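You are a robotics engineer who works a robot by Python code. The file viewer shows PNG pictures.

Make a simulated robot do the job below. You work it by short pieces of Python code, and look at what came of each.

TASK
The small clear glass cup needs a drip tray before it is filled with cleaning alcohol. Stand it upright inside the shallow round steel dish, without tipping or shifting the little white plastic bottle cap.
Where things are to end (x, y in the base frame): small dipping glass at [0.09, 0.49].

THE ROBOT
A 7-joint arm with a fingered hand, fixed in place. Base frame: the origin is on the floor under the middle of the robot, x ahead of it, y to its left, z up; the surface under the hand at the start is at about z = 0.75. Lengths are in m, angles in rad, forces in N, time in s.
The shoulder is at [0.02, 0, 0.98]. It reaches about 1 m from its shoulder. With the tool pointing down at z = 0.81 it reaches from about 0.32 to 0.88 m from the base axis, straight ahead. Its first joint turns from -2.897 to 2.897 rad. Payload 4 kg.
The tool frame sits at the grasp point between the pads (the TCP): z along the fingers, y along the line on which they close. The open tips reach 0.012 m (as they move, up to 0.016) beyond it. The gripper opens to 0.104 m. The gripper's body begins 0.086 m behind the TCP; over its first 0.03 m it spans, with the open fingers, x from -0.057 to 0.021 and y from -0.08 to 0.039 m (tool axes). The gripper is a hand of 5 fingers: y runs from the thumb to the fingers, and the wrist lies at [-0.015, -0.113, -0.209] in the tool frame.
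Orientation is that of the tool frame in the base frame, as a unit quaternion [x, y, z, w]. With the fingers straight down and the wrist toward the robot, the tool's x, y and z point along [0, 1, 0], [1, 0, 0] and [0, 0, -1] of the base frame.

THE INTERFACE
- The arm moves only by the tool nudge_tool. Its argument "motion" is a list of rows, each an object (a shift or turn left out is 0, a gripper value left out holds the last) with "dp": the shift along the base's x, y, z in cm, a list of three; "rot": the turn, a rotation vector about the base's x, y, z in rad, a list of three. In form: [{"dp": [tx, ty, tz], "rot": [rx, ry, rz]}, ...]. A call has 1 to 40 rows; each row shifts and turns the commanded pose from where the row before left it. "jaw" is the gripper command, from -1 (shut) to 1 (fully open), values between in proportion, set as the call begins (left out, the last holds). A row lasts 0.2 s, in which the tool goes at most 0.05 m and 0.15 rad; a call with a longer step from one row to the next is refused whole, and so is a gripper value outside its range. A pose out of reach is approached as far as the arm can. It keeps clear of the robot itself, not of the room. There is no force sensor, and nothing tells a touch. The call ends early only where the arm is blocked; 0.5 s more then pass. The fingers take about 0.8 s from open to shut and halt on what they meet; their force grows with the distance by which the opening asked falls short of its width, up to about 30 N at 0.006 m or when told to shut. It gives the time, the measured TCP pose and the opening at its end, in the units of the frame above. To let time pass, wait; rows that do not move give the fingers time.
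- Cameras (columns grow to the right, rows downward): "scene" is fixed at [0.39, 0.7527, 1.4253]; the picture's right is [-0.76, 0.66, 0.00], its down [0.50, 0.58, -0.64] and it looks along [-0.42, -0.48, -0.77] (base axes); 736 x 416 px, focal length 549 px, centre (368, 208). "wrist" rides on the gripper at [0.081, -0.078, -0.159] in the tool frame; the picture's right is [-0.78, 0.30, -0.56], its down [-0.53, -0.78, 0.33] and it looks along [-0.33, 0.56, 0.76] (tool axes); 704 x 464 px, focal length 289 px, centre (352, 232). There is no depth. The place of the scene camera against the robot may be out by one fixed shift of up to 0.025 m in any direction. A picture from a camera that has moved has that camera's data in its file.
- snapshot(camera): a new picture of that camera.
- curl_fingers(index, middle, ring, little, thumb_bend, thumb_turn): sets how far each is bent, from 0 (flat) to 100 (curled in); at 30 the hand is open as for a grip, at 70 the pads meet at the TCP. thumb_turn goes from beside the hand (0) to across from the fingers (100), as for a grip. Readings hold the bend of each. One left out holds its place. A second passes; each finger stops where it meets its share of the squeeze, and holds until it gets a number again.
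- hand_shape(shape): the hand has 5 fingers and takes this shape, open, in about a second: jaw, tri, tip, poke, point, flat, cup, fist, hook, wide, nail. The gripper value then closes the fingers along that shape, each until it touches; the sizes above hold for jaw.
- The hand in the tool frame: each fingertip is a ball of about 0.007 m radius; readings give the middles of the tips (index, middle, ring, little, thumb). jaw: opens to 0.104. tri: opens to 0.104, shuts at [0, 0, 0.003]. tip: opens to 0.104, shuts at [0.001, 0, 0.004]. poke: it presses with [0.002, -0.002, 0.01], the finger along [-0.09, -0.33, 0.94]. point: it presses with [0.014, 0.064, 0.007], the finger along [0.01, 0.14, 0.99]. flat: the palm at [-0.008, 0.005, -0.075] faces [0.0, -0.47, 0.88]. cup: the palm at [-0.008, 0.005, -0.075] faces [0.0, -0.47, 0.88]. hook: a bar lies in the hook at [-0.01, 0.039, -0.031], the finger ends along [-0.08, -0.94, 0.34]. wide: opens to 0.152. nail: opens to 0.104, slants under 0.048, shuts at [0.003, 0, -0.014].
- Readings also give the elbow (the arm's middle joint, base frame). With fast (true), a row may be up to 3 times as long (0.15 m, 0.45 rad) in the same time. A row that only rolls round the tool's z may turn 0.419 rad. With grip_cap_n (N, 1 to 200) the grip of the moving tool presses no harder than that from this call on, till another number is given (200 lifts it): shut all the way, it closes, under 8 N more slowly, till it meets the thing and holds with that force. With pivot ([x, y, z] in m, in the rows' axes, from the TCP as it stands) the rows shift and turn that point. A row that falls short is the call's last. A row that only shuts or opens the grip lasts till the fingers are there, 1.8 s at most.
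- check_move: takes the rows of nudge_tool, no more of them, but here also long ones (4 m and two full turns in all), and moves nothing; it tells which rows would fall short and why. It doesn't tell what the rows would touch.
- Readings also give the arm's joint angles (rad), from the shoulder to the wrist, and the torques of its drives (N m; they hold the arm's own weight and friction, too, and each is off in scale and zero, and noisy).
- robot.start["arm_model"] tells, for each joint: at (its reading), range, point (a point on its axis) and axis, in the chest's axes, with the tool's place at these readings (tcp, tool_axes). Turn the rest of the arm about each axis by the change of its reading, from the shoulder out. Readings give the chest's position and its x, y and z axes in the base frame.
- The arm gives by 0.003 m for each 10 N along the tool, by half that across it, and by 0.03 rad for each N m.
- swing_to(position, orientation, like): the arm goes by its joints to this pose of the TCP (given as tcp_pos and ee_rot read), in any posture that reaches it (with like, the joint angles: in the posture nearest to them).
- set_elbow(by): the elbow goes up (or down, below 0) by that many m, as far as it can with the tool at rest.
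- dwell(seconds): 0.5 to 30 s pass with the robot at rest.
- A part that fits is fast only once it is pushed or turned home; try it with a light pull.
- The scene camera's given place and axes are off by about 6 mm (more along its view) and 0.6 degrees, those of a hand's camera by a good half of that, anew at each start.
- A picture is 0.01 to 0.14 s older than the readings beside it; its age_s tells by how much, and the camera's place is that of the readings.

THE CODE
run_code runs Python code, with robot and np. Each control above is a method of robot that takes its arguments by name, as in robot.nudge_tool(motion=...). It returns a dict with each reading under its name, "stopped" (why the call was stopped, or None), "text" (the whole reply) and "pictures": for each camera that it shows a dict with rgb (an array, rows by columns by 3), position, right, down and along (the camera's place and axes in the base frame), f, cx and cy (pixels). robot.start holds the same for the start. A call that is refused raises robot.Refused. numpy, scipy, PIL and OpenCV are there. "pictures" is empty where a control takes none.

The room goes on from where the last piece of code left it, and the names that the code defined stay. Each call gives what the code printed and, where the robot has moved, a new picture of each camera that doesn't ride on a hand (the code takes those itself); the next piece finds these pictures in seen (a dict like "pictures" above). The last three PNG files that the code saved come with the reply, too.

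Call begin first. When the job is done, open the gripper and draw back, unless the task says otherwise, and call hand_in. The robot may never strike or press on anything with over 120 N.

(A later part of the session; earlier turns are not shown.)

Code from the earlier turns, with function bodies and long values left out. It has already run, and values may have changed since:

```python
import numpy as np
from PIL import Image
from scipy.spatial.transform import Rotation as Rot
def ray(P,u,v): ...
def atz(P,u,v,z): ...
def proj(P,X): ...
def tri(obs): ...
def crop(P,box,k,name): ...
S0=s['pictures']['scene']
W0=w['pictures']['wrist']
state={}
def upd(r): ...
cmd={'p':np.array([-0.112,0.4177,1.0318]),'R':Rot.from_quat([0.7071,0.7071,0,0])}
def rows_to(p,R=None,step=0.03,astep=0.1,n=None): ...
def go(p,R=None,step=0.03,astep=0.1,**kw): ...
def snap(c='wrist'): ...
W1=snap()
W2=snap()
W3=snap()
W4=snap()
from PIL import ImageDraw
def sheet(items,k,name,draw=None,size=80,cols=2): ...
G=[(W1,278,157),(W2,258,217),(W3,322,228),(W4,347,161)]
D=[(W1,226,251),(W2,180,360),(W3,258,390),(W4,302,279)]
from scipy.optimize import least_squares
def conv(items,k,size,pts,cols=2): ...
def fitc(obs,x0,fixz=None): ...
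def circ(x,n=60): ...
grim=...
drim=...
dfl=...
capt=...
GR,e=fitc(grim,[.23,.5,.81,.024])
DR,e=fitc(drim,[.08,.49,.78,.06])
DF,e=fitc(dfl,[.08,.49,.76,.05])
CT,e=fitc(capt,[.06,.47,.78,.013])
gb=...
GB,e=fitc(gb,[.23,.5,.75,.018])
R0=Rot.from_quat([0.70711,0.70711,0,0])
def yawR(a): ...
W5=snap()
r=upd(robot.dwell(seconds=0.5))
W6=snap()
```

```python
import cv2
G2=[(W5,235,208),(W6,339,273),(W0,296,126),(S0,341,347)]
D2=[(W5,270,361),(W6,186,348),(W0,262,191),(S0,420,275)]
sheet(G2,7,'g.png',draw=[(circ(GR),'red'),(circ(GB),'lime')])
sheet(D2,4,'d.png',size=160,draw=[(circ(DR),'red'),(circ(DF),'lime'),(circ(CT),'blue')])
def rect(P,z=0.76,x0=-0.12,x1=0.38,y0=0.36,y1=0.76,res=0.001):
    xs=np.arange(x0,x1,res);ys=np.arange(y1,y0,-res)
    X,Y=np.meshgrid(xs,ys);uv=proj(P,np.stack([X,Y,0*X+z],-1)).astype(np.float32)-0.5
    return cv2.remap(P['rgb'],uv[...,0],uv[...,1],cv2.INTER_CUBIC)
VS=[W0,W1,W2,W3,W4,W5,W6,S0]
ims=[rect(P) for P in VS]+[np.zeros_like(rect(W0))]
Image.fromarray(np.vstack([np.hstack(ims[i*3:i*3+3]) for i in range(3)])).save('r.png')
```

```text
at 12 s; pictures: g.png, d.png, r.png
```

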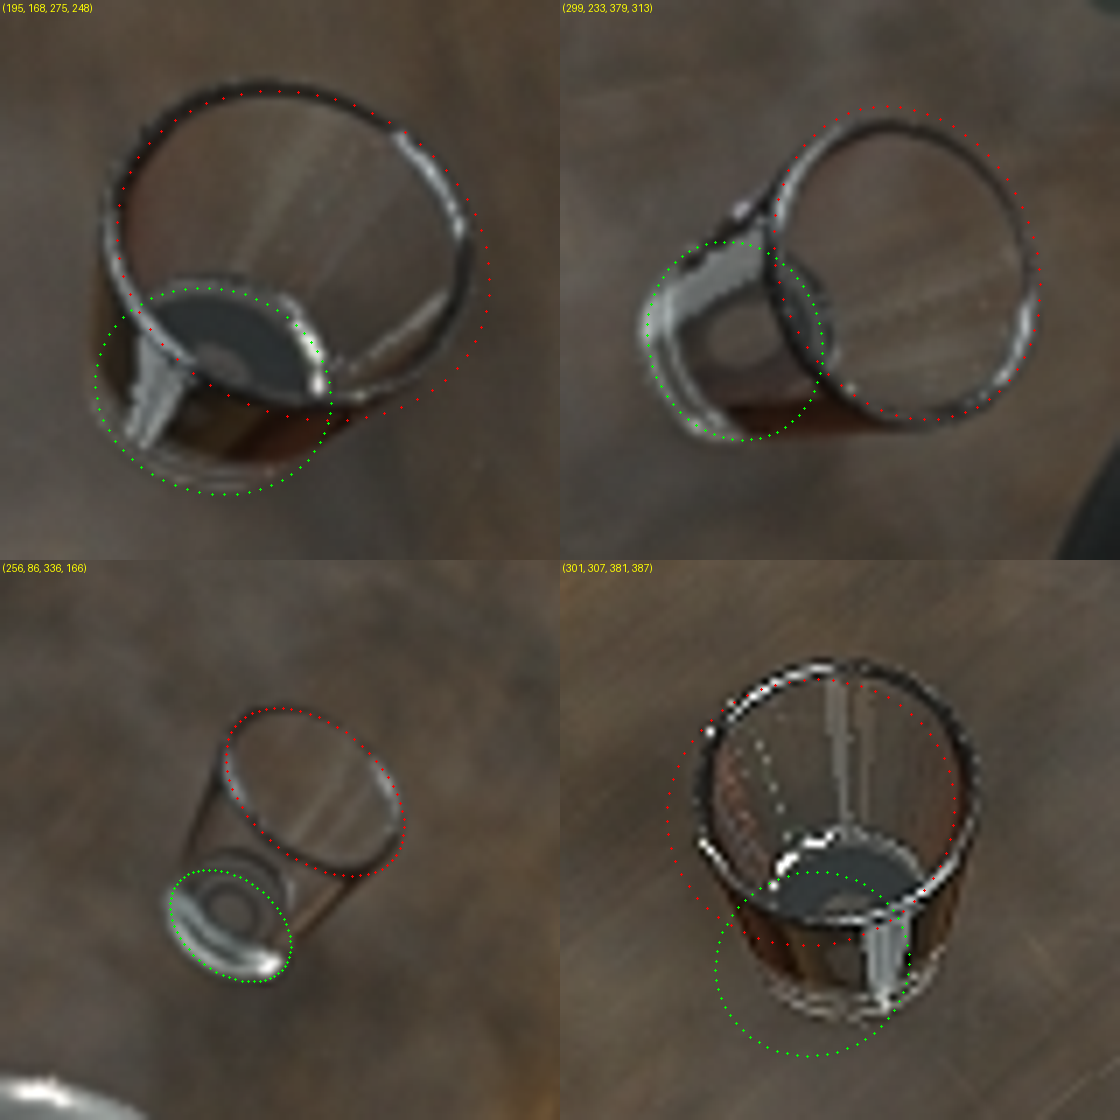

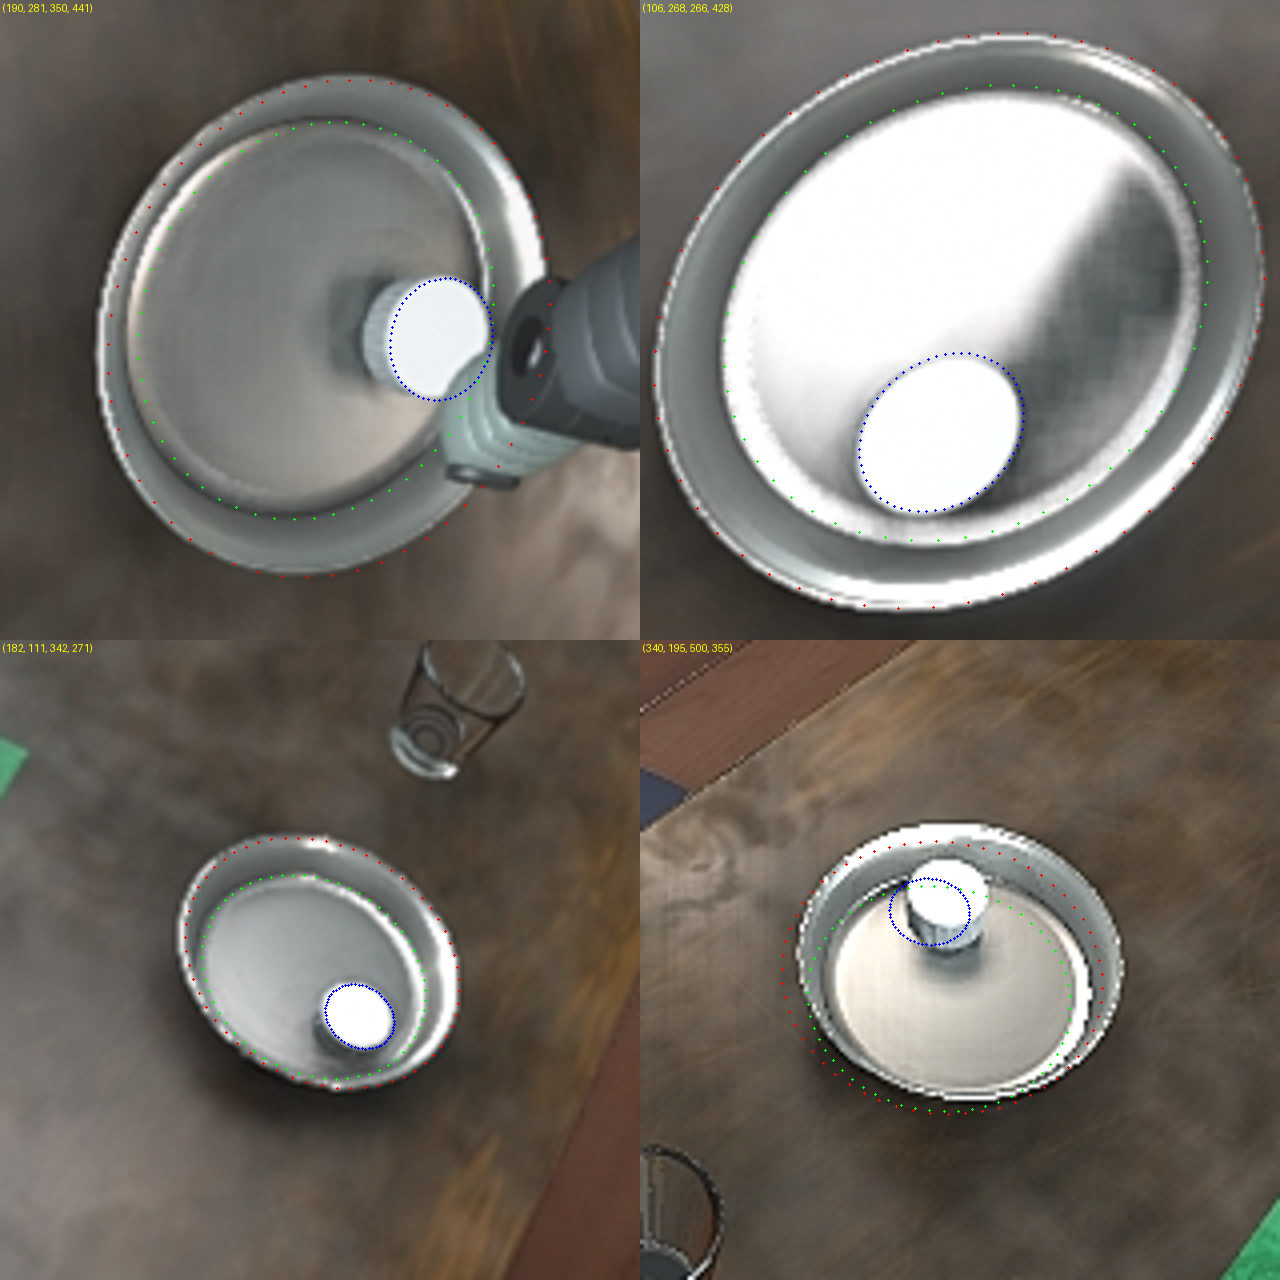

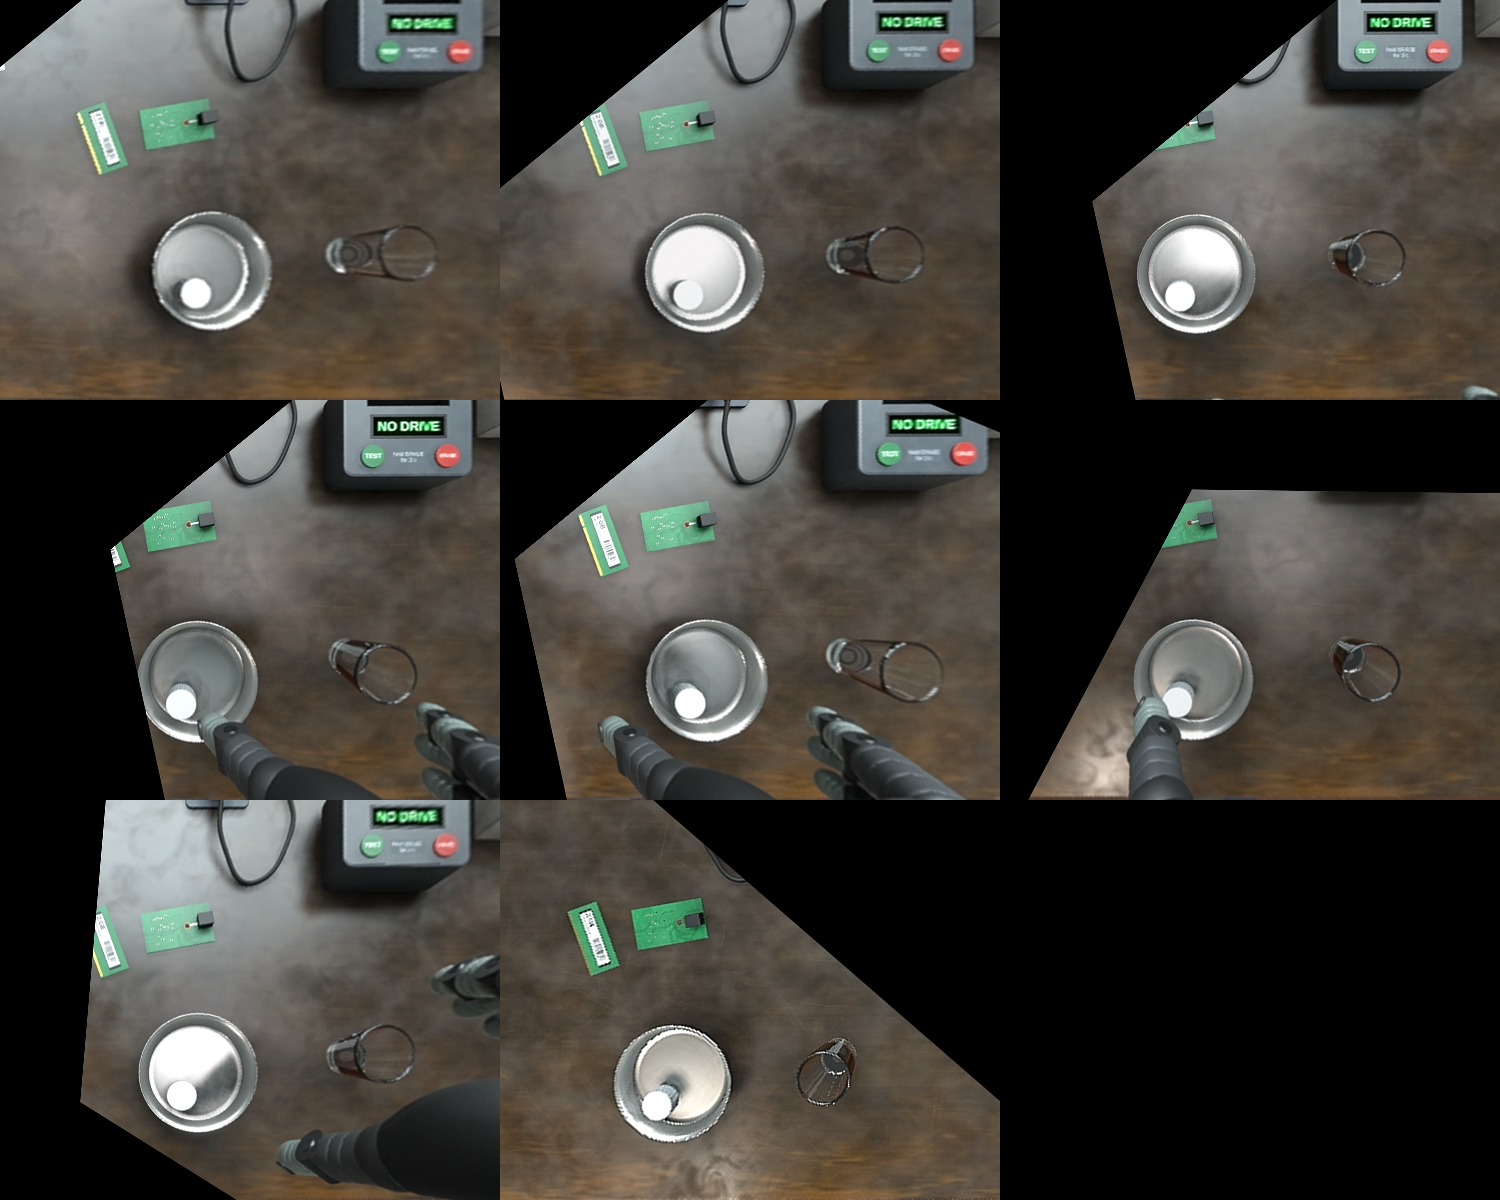

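```python
grim2=conv(G2,7,80,[(270,80),(101,230),(472,255),(330,407),(190,370),(150,122),(400,128),(430,365),
 (890,120),(765,250),(1034,290),(930,431),(820,385),(810,150),(985,175),(1008,385),
 (280,705),(222,755),(403,815),(345,874),(270,840),(350,730)])
drim2=conv(D2,4,160,[(345,73),(97,350),(295,575),(180,153),(490,135),(150,505),(420,535),
 (1010,33),(654,385),(1264,275),(910,611),(760,138),(1190,90),(1180,478),(720,540),
 (290,834),(177,935),(460,995),(345,1090),(400,880),(235,1040)])
dfl2=conv(D2,4,160,[(325,117),(127,340),(290,515),(195,175),(440,160),(175,465),
 (995,91),(721,365),(1201,280),(925,546),(810,175),(1145,140),(1120,455),(775,495)])
capt2=conv(D2,4,160,[(443,276),(386,345),(490,330),(432,400),(960,357),(860,448),(1021,420),(922,514),(355,984),(324,1012),(395,1022),(365,1049)])
gb2=conv(G2,7,80,[(120,450),(220,488),(638,330),(665,400),(720,439),(166,905),(195,960),(255,981)])
# texture matches
def hp(im):
    g=cv2.cvtColor(im,cv2.COLOR_RGB2GRAY).astype(np.float32)
    g=np.log(g+5);return cv2.GaussianBlur(g,(0,0),1.2)-cv2.GaussianBlur(g,(0,0),8)
H=[hp(i) for i in ims[:8]]
tracks=[]
ref=1
for cy in range(100,385,22):
  for cx in range(30,480,22):
    X=np.array([-0.12+cx*0.001,0.76-cy*0.001,0.76])
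    if np.linalg.norm(X[:2]-[0.08,0.488])<0.092 or (0.18<X[0]<0.34 and 0.44<X[1]<0.55) or (X[0]>0.18 and X[1]>0.63) or np.linalg.norm(X[:2]-[0.087,0.64])<0.03: continue
    h=15
    if (ims[ref][cy-h-8:cy+h+8,cx-h-8:cx+h+8].sum(2)==0).any(): continue
    T=H[ref][cy-h:cy+h+1,cx-h:cx+h+1]
    tr=[(VS[ref],*proj(VS[ref],X))]
    for j in range(7):
        if j==ref: continue
        m=6
        if cy+h+m+1>400 or cx+h+m+1>500: continue
        if (ims[j][cy-h-12:cy+h+12,max(0,cx-h-12):cx+h+12].sum(2)==0).any(): continue
        C=cv2.matchTemplate(H[j][cy-h-m:cy+h+m+1,cx-h-m:cx+h+m+1],T,cv2.TM_CCOEFF_NORMED)
        iy,ix=np.unravel_index(C.argmax(),C.shape)
        if C.max()<0.8 or min(iy,ix)==0 or max(iy,ix)==2*m: continue
        sx=0.5*(C[iy,ix-1]-C[iy,ix+1])/(C[iy,ix-1]-2*C[iy,ix]+C[iy,ix+1]);sy=0.5*(C[iy-1,ix]-C[iy+1,ix])/(C[iy-1,ix]-2*C[iy,ix]+C[iy+1,ix])
        Y=X+np.array([ix-m+sx,-(iy-m+sy),0])*0.001
        tr.append((VS[j],*proj(VS[j],Y)))
    if len(tr)>=3: tracks.append(tr)
print(len(tracks),[sum(any(o[0] is P for o in t) for t in tracks) for P in VS])
def corr(P,c,e=None):
    M=np.stack([P['right'],P['down'],P['along']],1)
    M2=M@Rot.from_rotvec(c[3:6]).as_matrix();pos=P['position']+M@c[:3]
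    if e is not None:
        M2=Rot.from_rotvec(e[3:]).as_matrix()@M2;pos=pos+e[:3]
    return dict(P,position=pos,right=M2[:,0],down=M2[:,1],along=M2[:,2])
WS=VS[:7]
sets=[grim+grim2,drim+drim2,dfl+dfl2,capt+capt2]
def res(x):
    c=x[:6];zt=x[6];E=x[25:].reshape(7,6)
    PP={id(P):corr(P,c,E[i]) for i,P in enumerate(WS)}
    o=[]
    for k,obs in enumerate(sets):
        C=x[7+4*k:11+4*k]
        o+=[(np.linalg.norm(atz(PP[id(P)],u,v,C[2])[:2]-C[:2])-C[3])/0.0005 for P,u,v in obs]
    o+=[(np.linalg.norm(atz(PP[id(P)],u,v,zt+0.001)[:2]-x[7:9])-x[23])/0.001 for P,u,v in gb+gb2]
    for t in tracks:
        Q=np.array([atz(PP[id(P)],u,v,zt)[:2] for P,u,v in t]);o+=list(((Q-Q.mean(0))/0.0006).ravel())
    o+=list(c[:3]/0.003)+list(c[3:]/0.006)+list((E[:,:3]/0.0005).ravel())+list((E[:,3:]/0.0015).ravel())+[x[24]]
    return np.array(o)
x0=np.r_[np.zeros(6),0.76,GR,DR,DF,CT,0.017,0,np.zeros(42)]
sol=least_squares(res,x0,loss='soft_l1',x_scale=0.001,max_nfev=25)
x=sol.x;sd=np.sqrt(np.diag(np.linalg.inv(sol.jac.T@sol.jac)))
np.set_printoptions(precision=4,suppress=True)
print('cam',x[:6],sd[:6]);print('table',x[6],sd[6]);print(x[7:23].reshape(4,4),sd[7:23].reshape(4,4),x[23],np.std(sol.fun));print(x[25:].reshape(7,6))
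```

```text
105 [104, 105, 79, 59, 84, 65, 47, 0]
cam [ 0.0015 -0.0017  0.0018 -0.006  -0.0015  0.0021] [0.0022 0.0015 0.0029 0.0023 0.0017 0.0024]
table 0.754931232570901 0.003806772098827847
[[0.2271 0.5033 0.8139 0.0247]
 [0.0759 0.4877 0.7845 0.0552]
 [0.0761 0.4876 0.7691 0.046 ]
 [0.0611 0.4666 0.7841 0.014 ]] [[0.0009 0.0008 0.0038 0.0001]
 [0.0008 0.0007 0.0038 0.0002]
 [0.0008 0.0007 0.0039 0.0002]
 [0.0008 0.0008 0.0038 0.0001]] 0.017479210100042764 0.6742427819222159
[[ 0.     -0.0001 -0.0003 -0.001  -0.001   0.0011]
 [ 0.0008  0.     -0.0004  0.0011  0.0001 -0.0004]
 [ 0.0001 -0.0002  0.0003 -0.0009 -0.0005 -0.0003]
 [-0.0002  0.0005 -0.0007  0.0004  0.0017  0.    ]
 [-0.0001  0.0007  0.0006  0.0012  0.0007 -0.0004]
 [-0.0003 -0.0003 -0.0001 -0.0003 -0.0006 -0.0006]
 [ 0.     -0.0003  0.0012 -0.0008 -0.0004  0.0004]]
at 12 s; pictures: none, as the robot has not moved
```

```python
CAM=x[:6].copy();ZT=x[6];GR,DR,DF,CT=x[7:23].reshape(4,4).copy();EE=x[25:].reshape(7,6).copy()
WC=[corr(P,CAM,EE[i]) for i,P in enumerate(WS)]
# scene camera fit
sobs=[conv(G2,7,80,[(840,659),(697,800),(979,785),(840,925),(735,700),(940,690),(945,880),(735,885)]),
      conv(D2,4,160,[(955,822),(797,960),(1123,965),(965,1101),(840,862),(1075,862),(1080,1060),(845,1060)]),
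      conv(D2,4,160,[(947,859),(907,892),(989,893),(948,925)])]
def rs(c):
    P=corr(S0,c);o=[]
    for obs,C in zip(sobs,(GR,DR,CT)):
        o+=[(np.linalg.norm(atz(P,u,v,C[2])[:2]-C[:2])-C[3])/0.0005 for _,u,v in obs]
    return np.r_[o,c[:3]/0.015,c[3:]/0.01]
ss=least_squares(rs,np.zeros(6));SC=ss.x;print(SC,np.std(ss.fun));S0c=corr(S0,SC)
items=[(P,*map(int,proj(P,CT[:3]-[0,0,0.008]))) for P in (WC[3],WC[4],WC[5],S0c)]
def cz(C,z,r=None): return circ([C[0],C[1],z,C[3] if r is None else r],40)
sheet(items,10,'c.png',size=60,draw=[(circ(CT),'blue'),(cz(CT,0.767),'red'),(cz(CT,0.762),'lime'),(cz(CT,0.757),'yellow')])
sheet(items,10,'c0.png',size=60)
```

```text
[-0.0067  0.0013  0.0066 -0.0082 -0.0002  0.0062] 1.3044304397221311
at 12 s; pictures: c.png, c0.png
```

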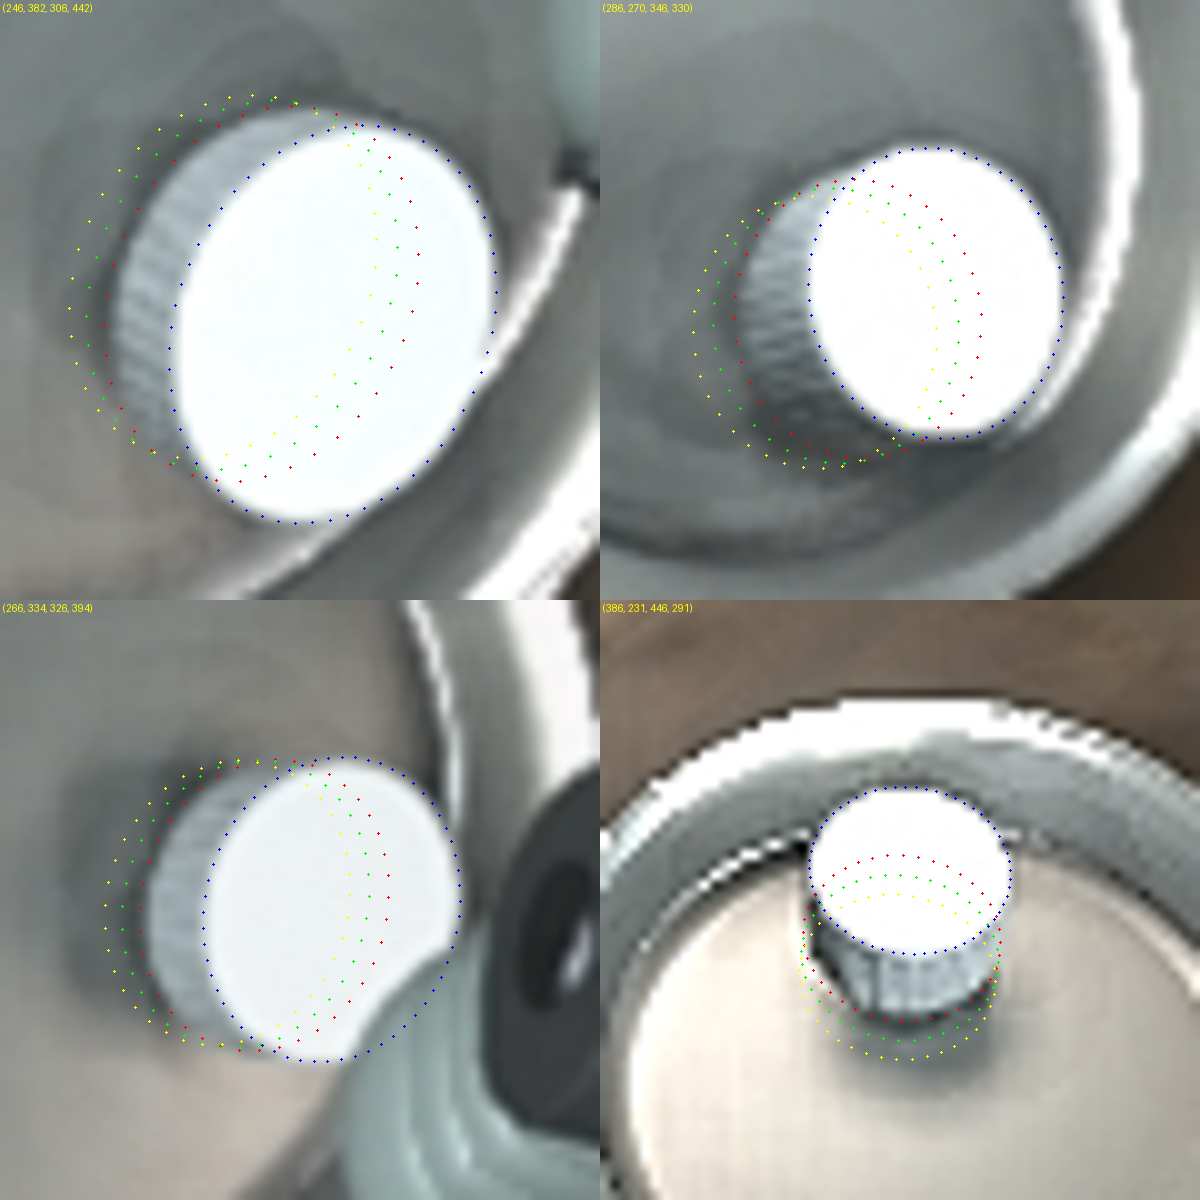

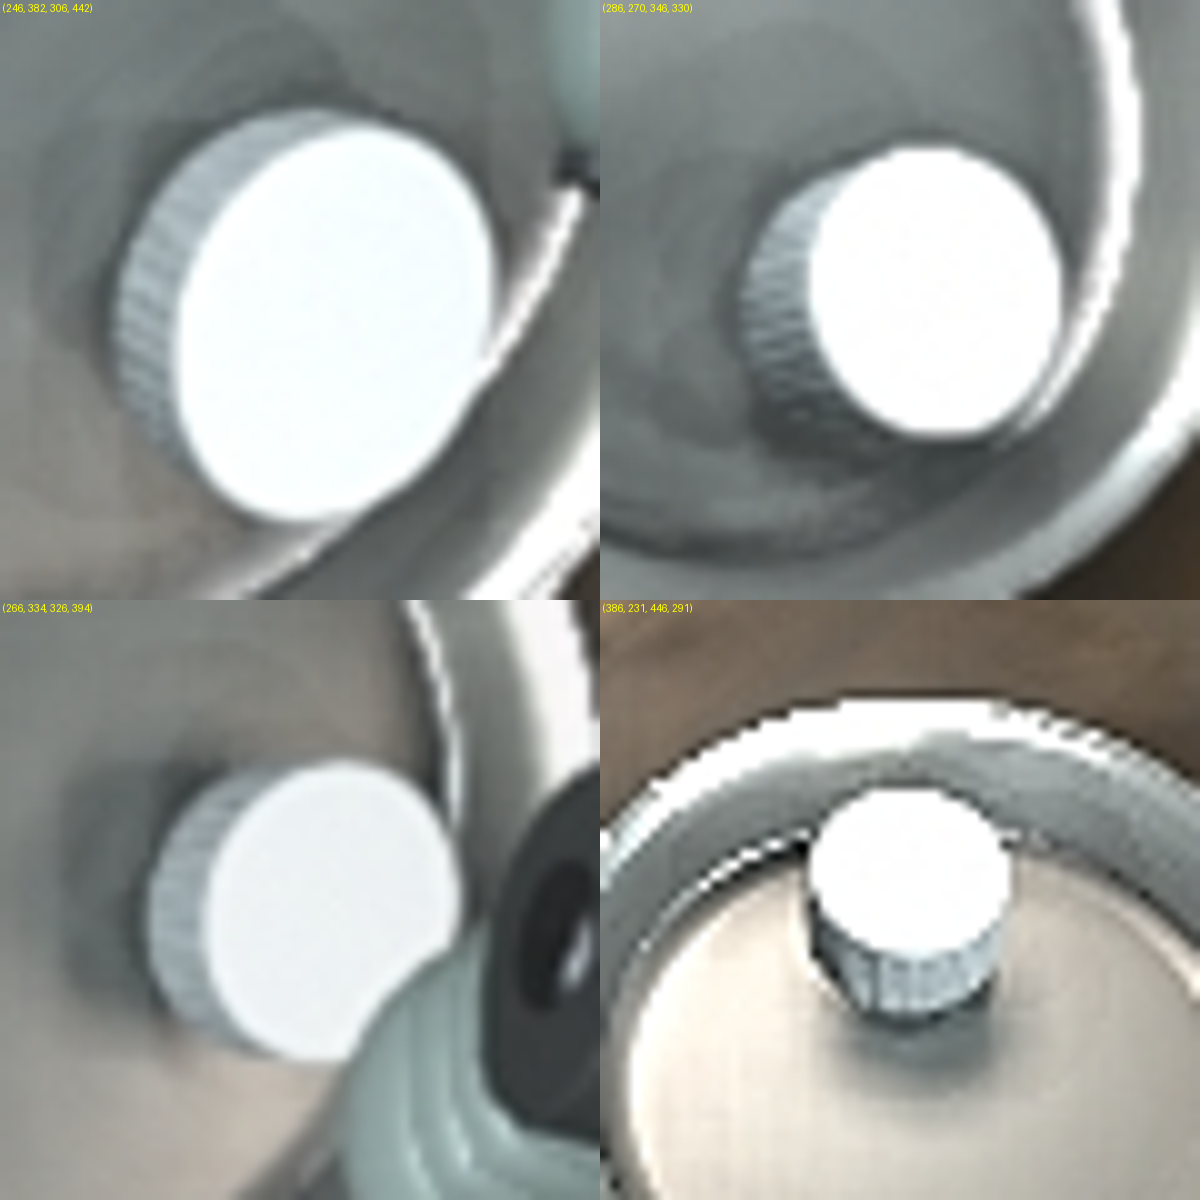

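```python
r=upd(robot.hand_shape(shape='tri'));print(r['grip_width'],r['bend'],r['fingertips'])
Z=[{'dp':[0,0,0]}]
for j in (0.5,0.1,-0.12,-0.3):
    r=upd(robot.nudge_tool(motion=Z*4,jaw=j));print(j,r['grip_width'],r['bend'],r['fingertips'])
    if j==-0.12:
        Wt=snap();St=snap('scene')
Image.fromarray(Wt['rgb']).save('w1.png');crop(St,(280,150,480,400),4,'s.png')
```

```text
0.1019 [31.0, 30.0, 92.0, 93.0, 30.0, 97.0] [[0.0091, 0.0579, 0.0025], [-0.0094, 0.0591, 0.0036], [-0.0244, -0.0071, -0.05], [-0.037, -0.0085, -0.0555], [0.0007, -0.0591, 0.002]]
0.5 0.079 [40.0, 40.0, 95.0, 96.0, 39.0, 99.0] [[0.0091, 0.0456, 0.0051], [-0.0077, 0.0457, 0.0043], [-0.025, -0.0075, -0.0562], [-0.0375, -0.0082, -0.0606], [-0.0003, -0.0464, 0.0042]]
0.1 0.0566 [48.0, 48.0, 95.0, 96.0, 49.0, 100.0] [[0.009, 0.0345, 0.0039], [-0.0089, 0.0364, 0.0031], [-0.0249, -0.0072, -0.055], [-0.0359, -0.0079, -0.0613], [0.0001, -0.035, 0.0034]]
-0.12 0.0452 [52.0, 52.0, 95.0, 96.0, 52.0, 100.0] [[0.009, 0.0295, 0.0038], [-0.0088, 0.0294, 0.0042], [-0.0251, -0.0069, -0.0558], [-0.036, -0.0096, -0.0632], [0.0001, -0.0314, 0.0033]]
-0.3 0.0353 [56.0, 56.0, 95.0, 96.0, 57.0, 100.0] [[0.0089, 0.0251, 0.0039], [-0.0088, 0.0245, 0.0042], [-0.025, -0.0068, -0.0549], [-0.0357, -0.0081, -0.0621], [-0.0001, -0.0254, 0.003]]
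at 18 s; pictures: scene, w1.png, s.png
```

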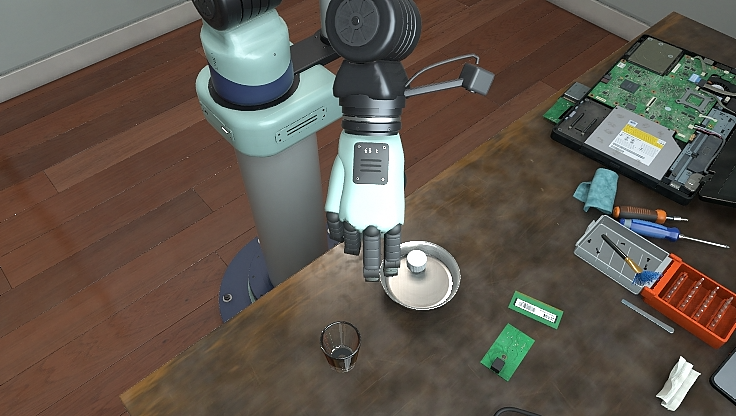

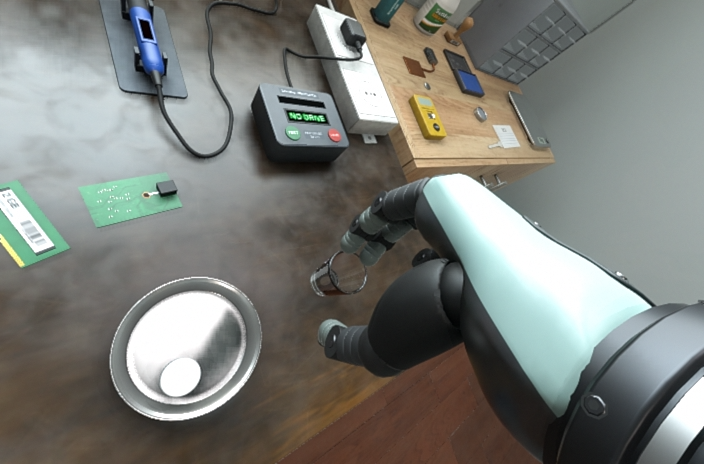

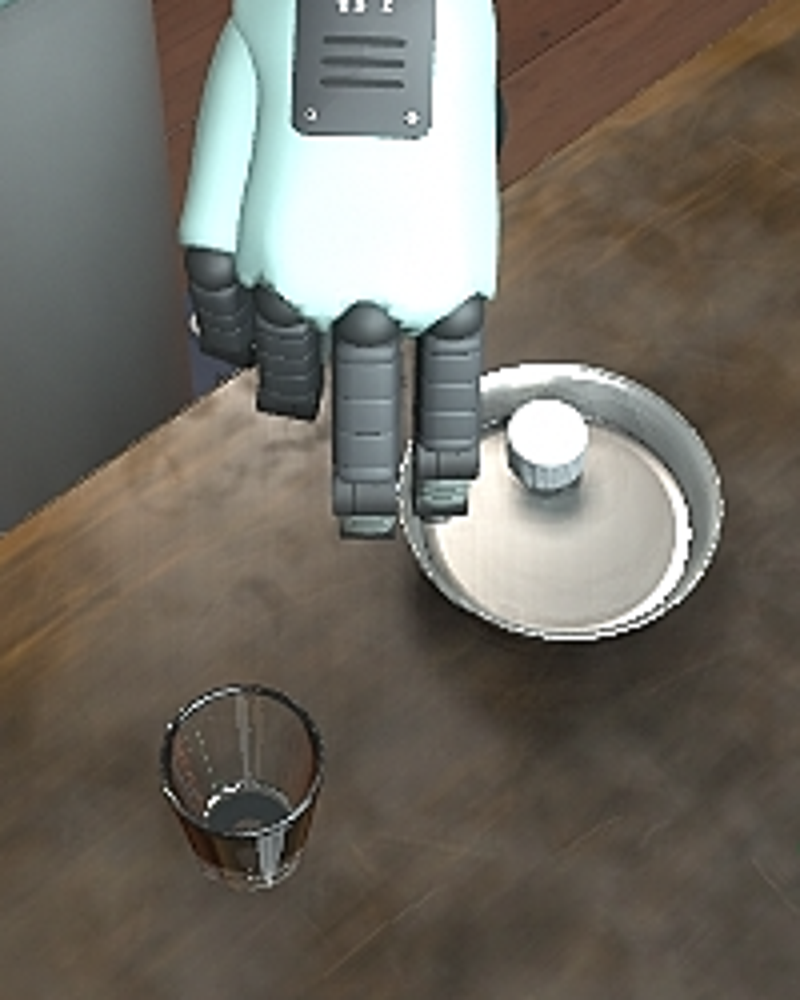

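```python
YAW=0.9
def settle(p,n=2,tol=0.0007):
    # trim the commanded pose so that the measured one is at p
    p=np.array(p,float)
    for i in range(n):
        e=p-state['p']
        if np.abs(e).max()<tol: break
        go(cmd['p']+e)
def wsnap():
    return corr(snap(),CAM)
def tips():
    return state['p']+Rot.from_quat(state['q']).apply(np.array(state['r']['fingertips']))
go([0.227,0.5033,0.89],yawR(YAW),jaw=0.55)
go([0.227,0.5033,0.84],step=0.012)
r=upd(robot.dwell(seconds=0.5));print(r['tcp_pos'],r['joint angles'])
W7=wsnap();Image.fromarray(W7['rgb']).save('w1.png')
GBc=[GR[0],GR[1],ZT+0.001,0.0175]
sheet([(W7,320,295)],5,'g.png',size=220,cols=1,draw=[(circ(GR),'red'),(circ(GBc),'lime'),(tips(),'yellow')])
```

```text
t 19.6 pos [0.228, 0.5027, 0.8897] err [ 0.001  -0.0006 -0.0003] rot err [-0.003 -0.003 -0.006] w 0.0799 stopped None
t 21.1 pos [0.2289, 0.5045, 0.8422] err [0.0019 0.0012 0.0022] rot err [-0.003 -0.003 -0.006] w 0.0799 stopped None
[0.2288, 0.5045, 0.8423] [-1.388, 0.461, -0.202, 1.911, -0.616, 0.201, 0.908]
at 22 s; pictures: scene, w1.png, g.png
```

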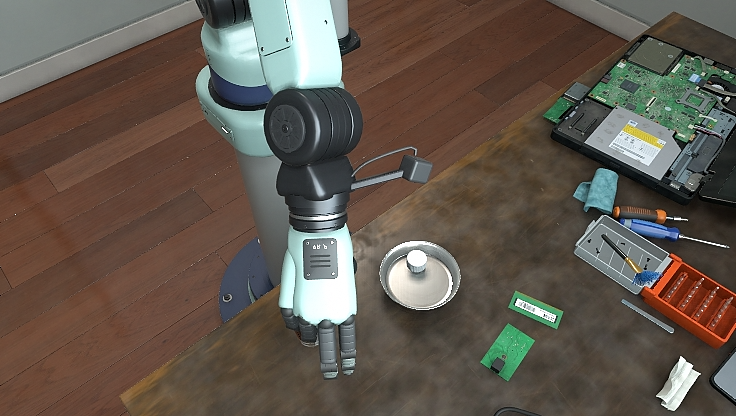

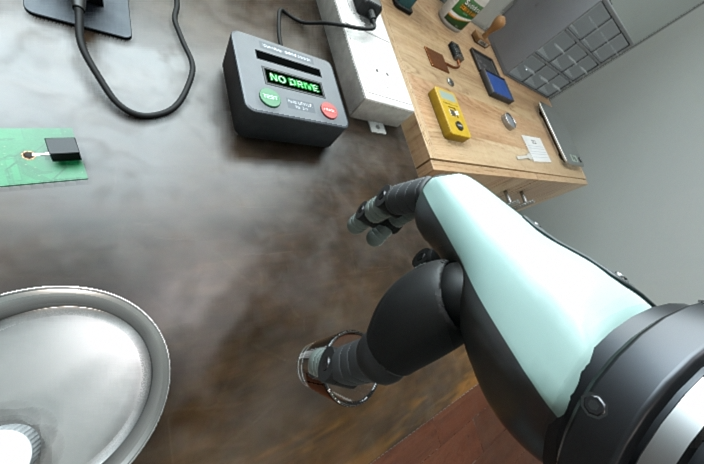

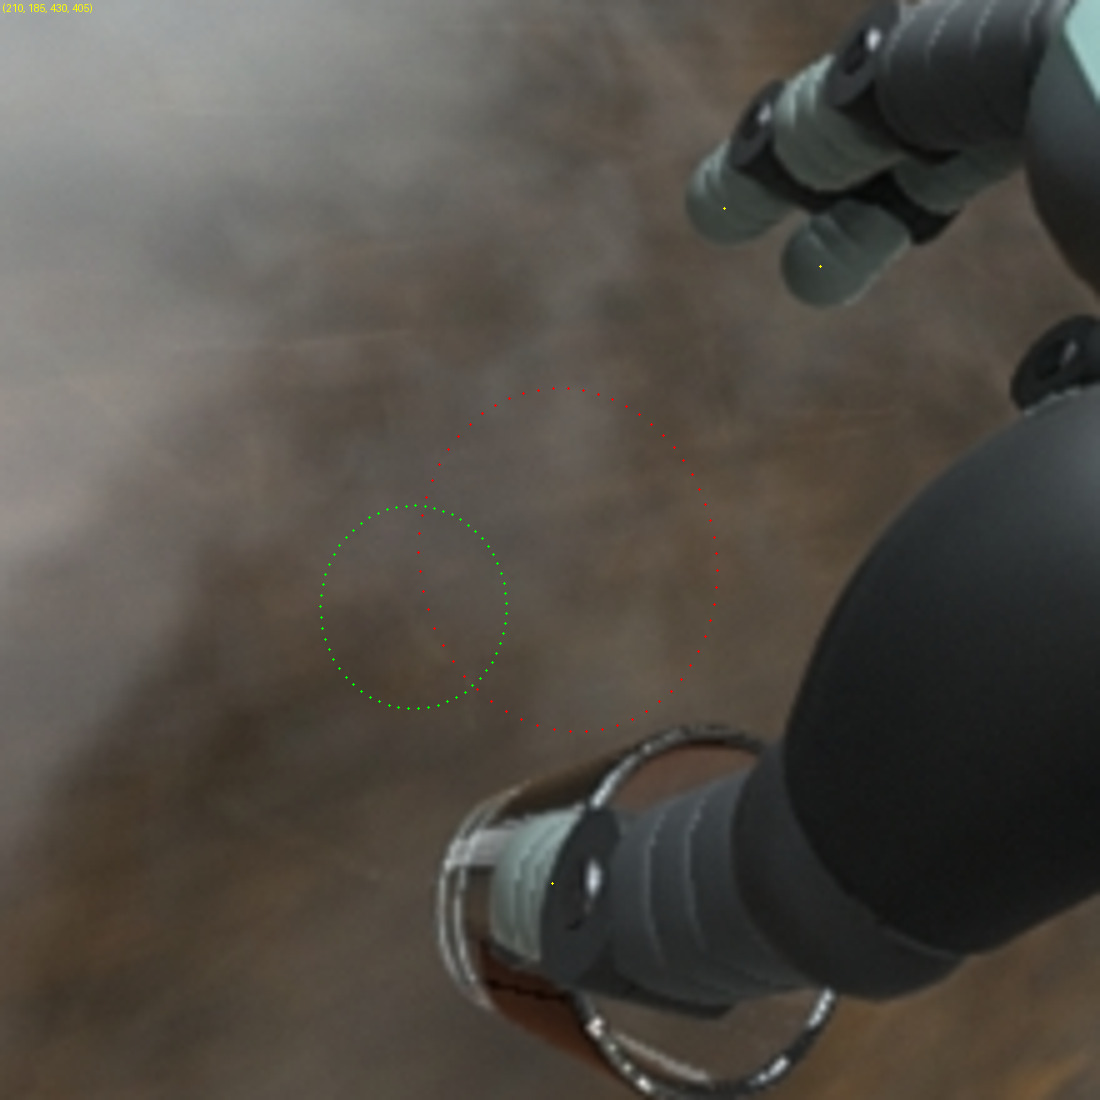

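```python
print({a:b for a,b in W7.items() if a!='rgb'})
def overlay(P,draw,name,k=2):
    im=Image.fromarray(P['rgb']).resize((P['rgb'].shape[1]*k,P['rgb'].shape[0]*k),Image.BICUBIC);d=ImageDraw.Draw(im)
    for pts,col in draw:
        for a in np.atleast_2d(proj(P,pts)*k): d.ellipse([a[0]-1,a[1]-1,a[0]+1,a[1]+1],fill=col)
    im.save(name)
ov=[(circ(GR),'red'),(circ(GBc),'lime'),(circ(DR),'red'),(circ(CT),'blue')]
overlay(W7,ov,'o1.png')
o=conv([(W7,320,295)],5,220,[(700,725),(600,790),(590,1030),(720,1100),(835,1000),(650,1088),(760,737)],cols=1)
print(fitc(o,GR,fixz=GR[2]))
go([0.227,0.5033,0.91],step=0.012)
go([0.13,0.47,0.92],yawR(0.5));r=upd(robot.dwell(seconds=0.5))
W8=wsnap();overlay(W8,ov,'o2.png')
```

```text
{'position': array([0.1175, 0.4966, 1.0008]), 'right': array([ 0.7902, -0.2539,  0.5577]), 'down': array([-0.0734, -0.9427, -0.3254]), 'along': array([ 0.6084,  0.2162, -0.7637]), 'f': 288.9, 'cx': 352.0, 'cy': 232.0, 'age_s': 0.03}
Traceback (most recent call last):
  File "code14", line 10, in <module>
    o=conv([(W7,320,295)],5,220,[(700,725),(600,790),(590,1030),(720,1100),(835,1000),(650,1088),(760,737)],cols=1)
  File "code6", line 6, in conv
    c=int(x//(size*k));r=int(y//(size*k));P,u,v=items[r*cols+c]
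                                                ~~~~~^^^^^^^^^^
IndexError: list index out of range
at 22 s; pictures: o1.png
```

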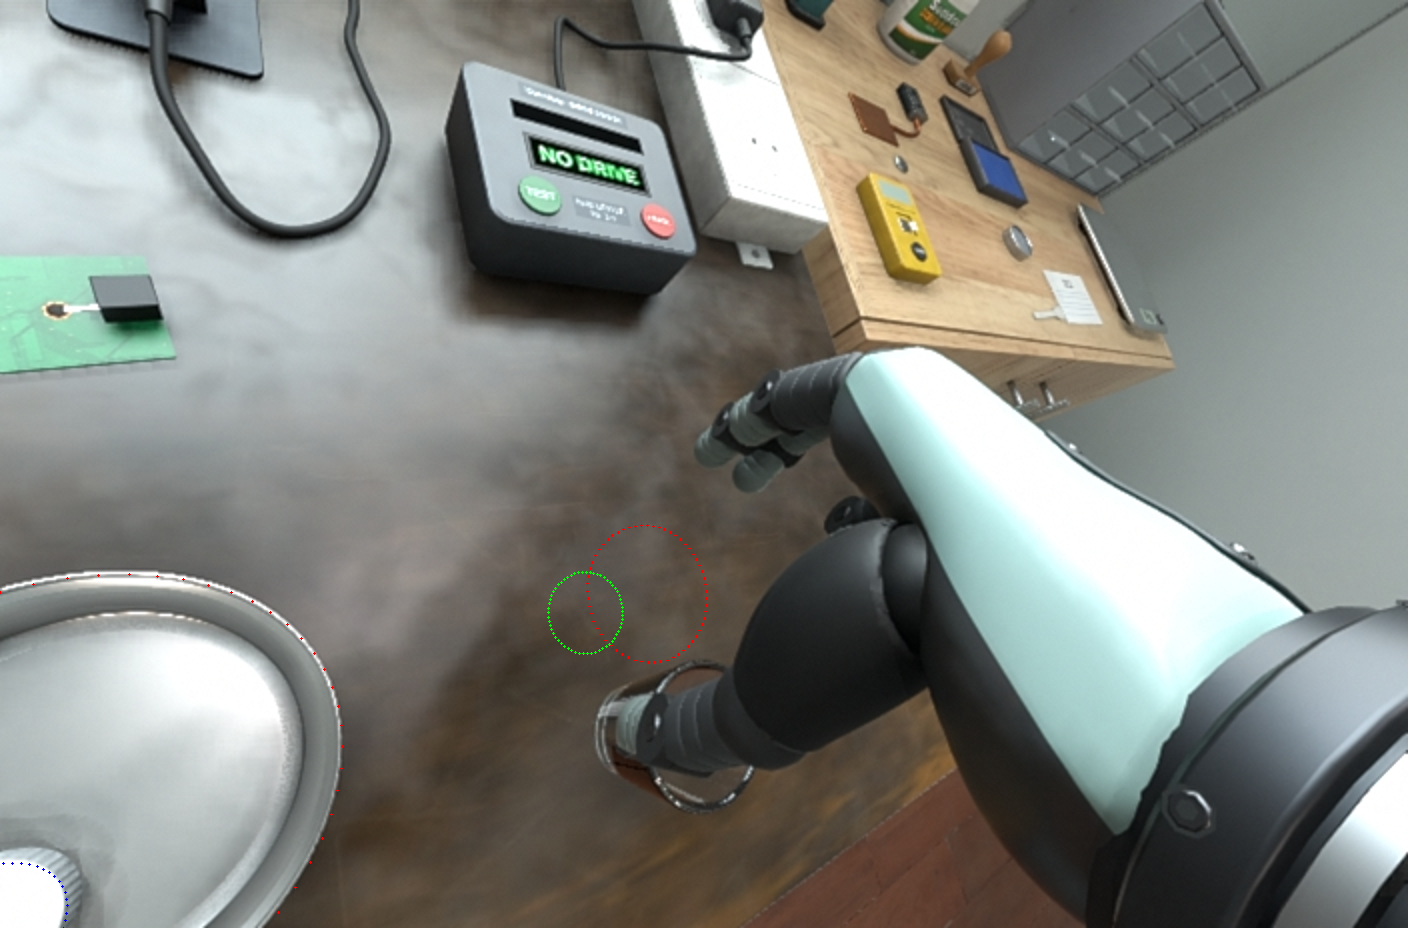

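```python
o=conv([(W7,320,295)],5,220,[(700,725),(600,790),(590,1030),(720,1098),(835,1000),(650,1088),(760,737)],cols=1)
print(fitc(o,GR,fixz=GR[2]))
go([0.227,0.5033,0.91],step=0.012)
go([0.13,0.47,0.92],yawR(0.5));r=upd(robot.dwell(seconds=0.5))
W8=wsnap();overlay(W8,ov,'o2.png')
```

```text
(array([0.2358, 0.4512, 0.8139, 0.0243]), np.float64(0.0002501450714710175))
t 23.2 pos [0.2278, 0.5023, 0.9105] err [ 0.0008 -0.001   0.0005] rot err [-0.004 -0.005 -0.006] w 0.0799 stopped None
t 24.7 pos [0.1318, 0.4702, 0.9211] err [0.0018 0.0002 0.0011] rot err [ 0.005 -0.003  0.   ] w 0.0799 stopped None
at 25 s; pictures: scene, o2.png
```

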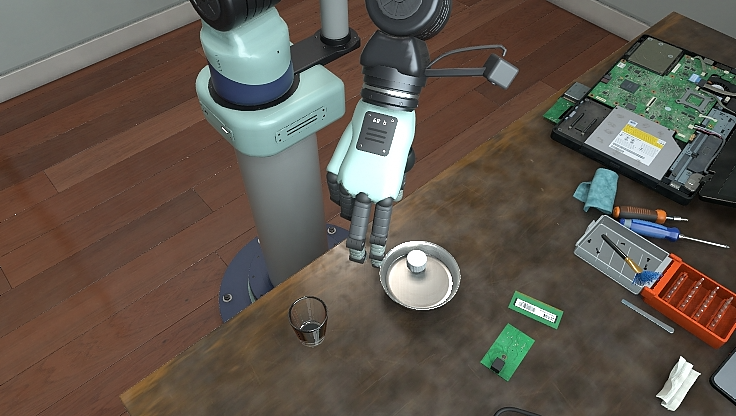

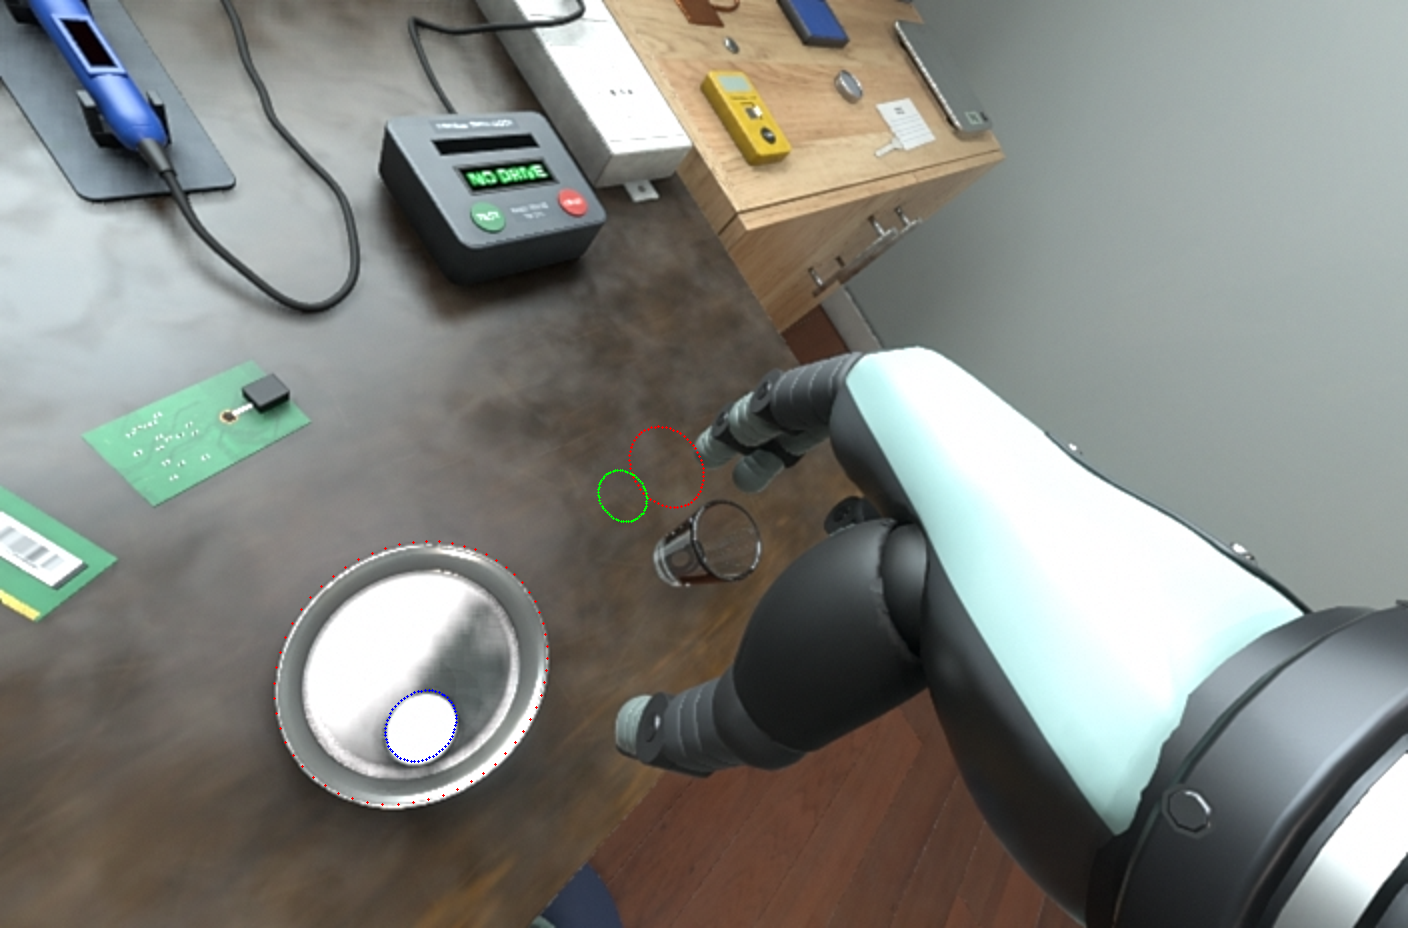

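```python
GR1=np.array([0.2358,0.4512,GR[2],GR[3]]);GB1=[0.2358,0.4512,ZT+0.001,0.0175]
S8=corr(snap('scene'),SC)
it=[(P,*map(int,proj(P,GR1[:3]-[0,0,0.025]))) for P in (W8,S8,W7)]
sheet(it,7,'g.png',size=90,draw=[(circ(GR1),'red'),(circ(GB1),'lime')])
```

```text
at 25 s; pictures: g.png
```

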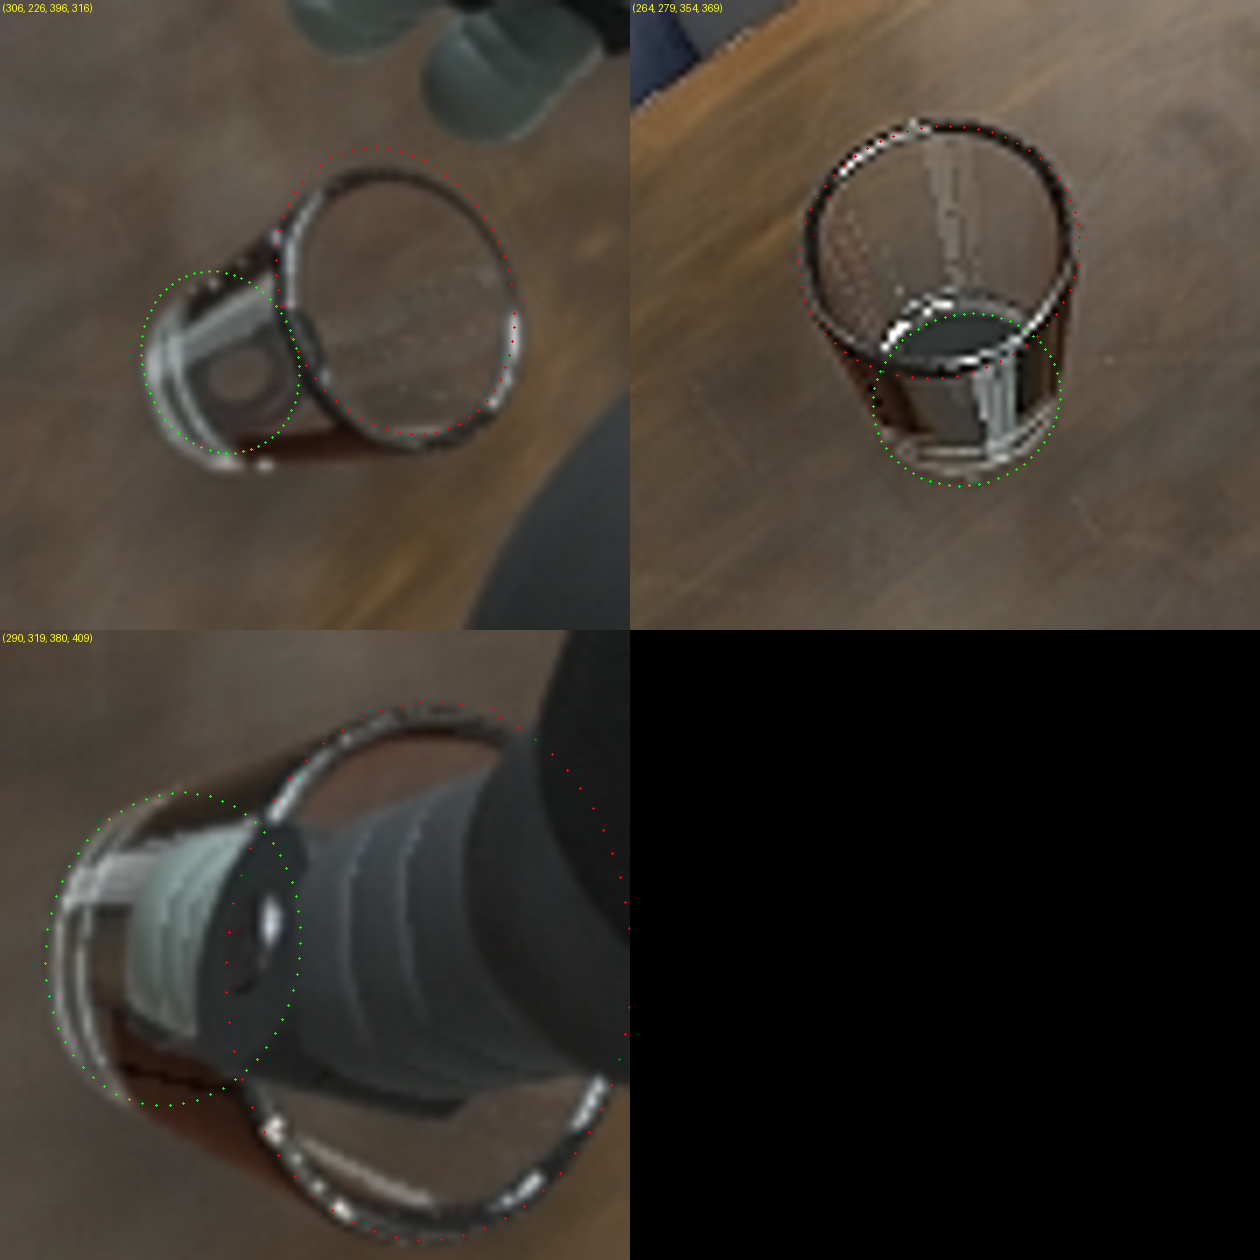

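```python
GR1=np.array([0.236,0.450,GR[2],GR[3]]);GB1=[0.236,0.450,ZT+0.001,0.0175]
go([0.236,0.450,0.90],yawR(0.5),step=0.02)
W9a=wsnap()
go([0.236,0.450,0.845],step=0.01)
r=upd(robot.dwell(seconds=0.5));print(r['tcp_pos'],r['joint angles'])
W9=wsnap()
sheet([(W9a,320,295),(W9,320,295)],4,'g.png',size=200,draw=[(circ(GR1),'red'),(circ(GB1),'lime')])
```

```text
t 26.8 pos [0.2362, 0.4492, 0.8998] err [ 0.0002 -0.0008 -0.0002] rot err [ 0.004 -0.     0.005] w 0.0799 stopped None
t 28.5 pos [0.2366, 0.4494, 0.8467] err [ 0.0006 -0.0006  0.0017] rot err [ 0.005 -0.003  0.005] w 0.0799 stopped None
[0.2367, 0.4494, 0.8469] [-1.578, 0.403, -0.377, 2.011, -0.846, 0.382, 1.499]
at 29 s; pictures: scene, g.png
```

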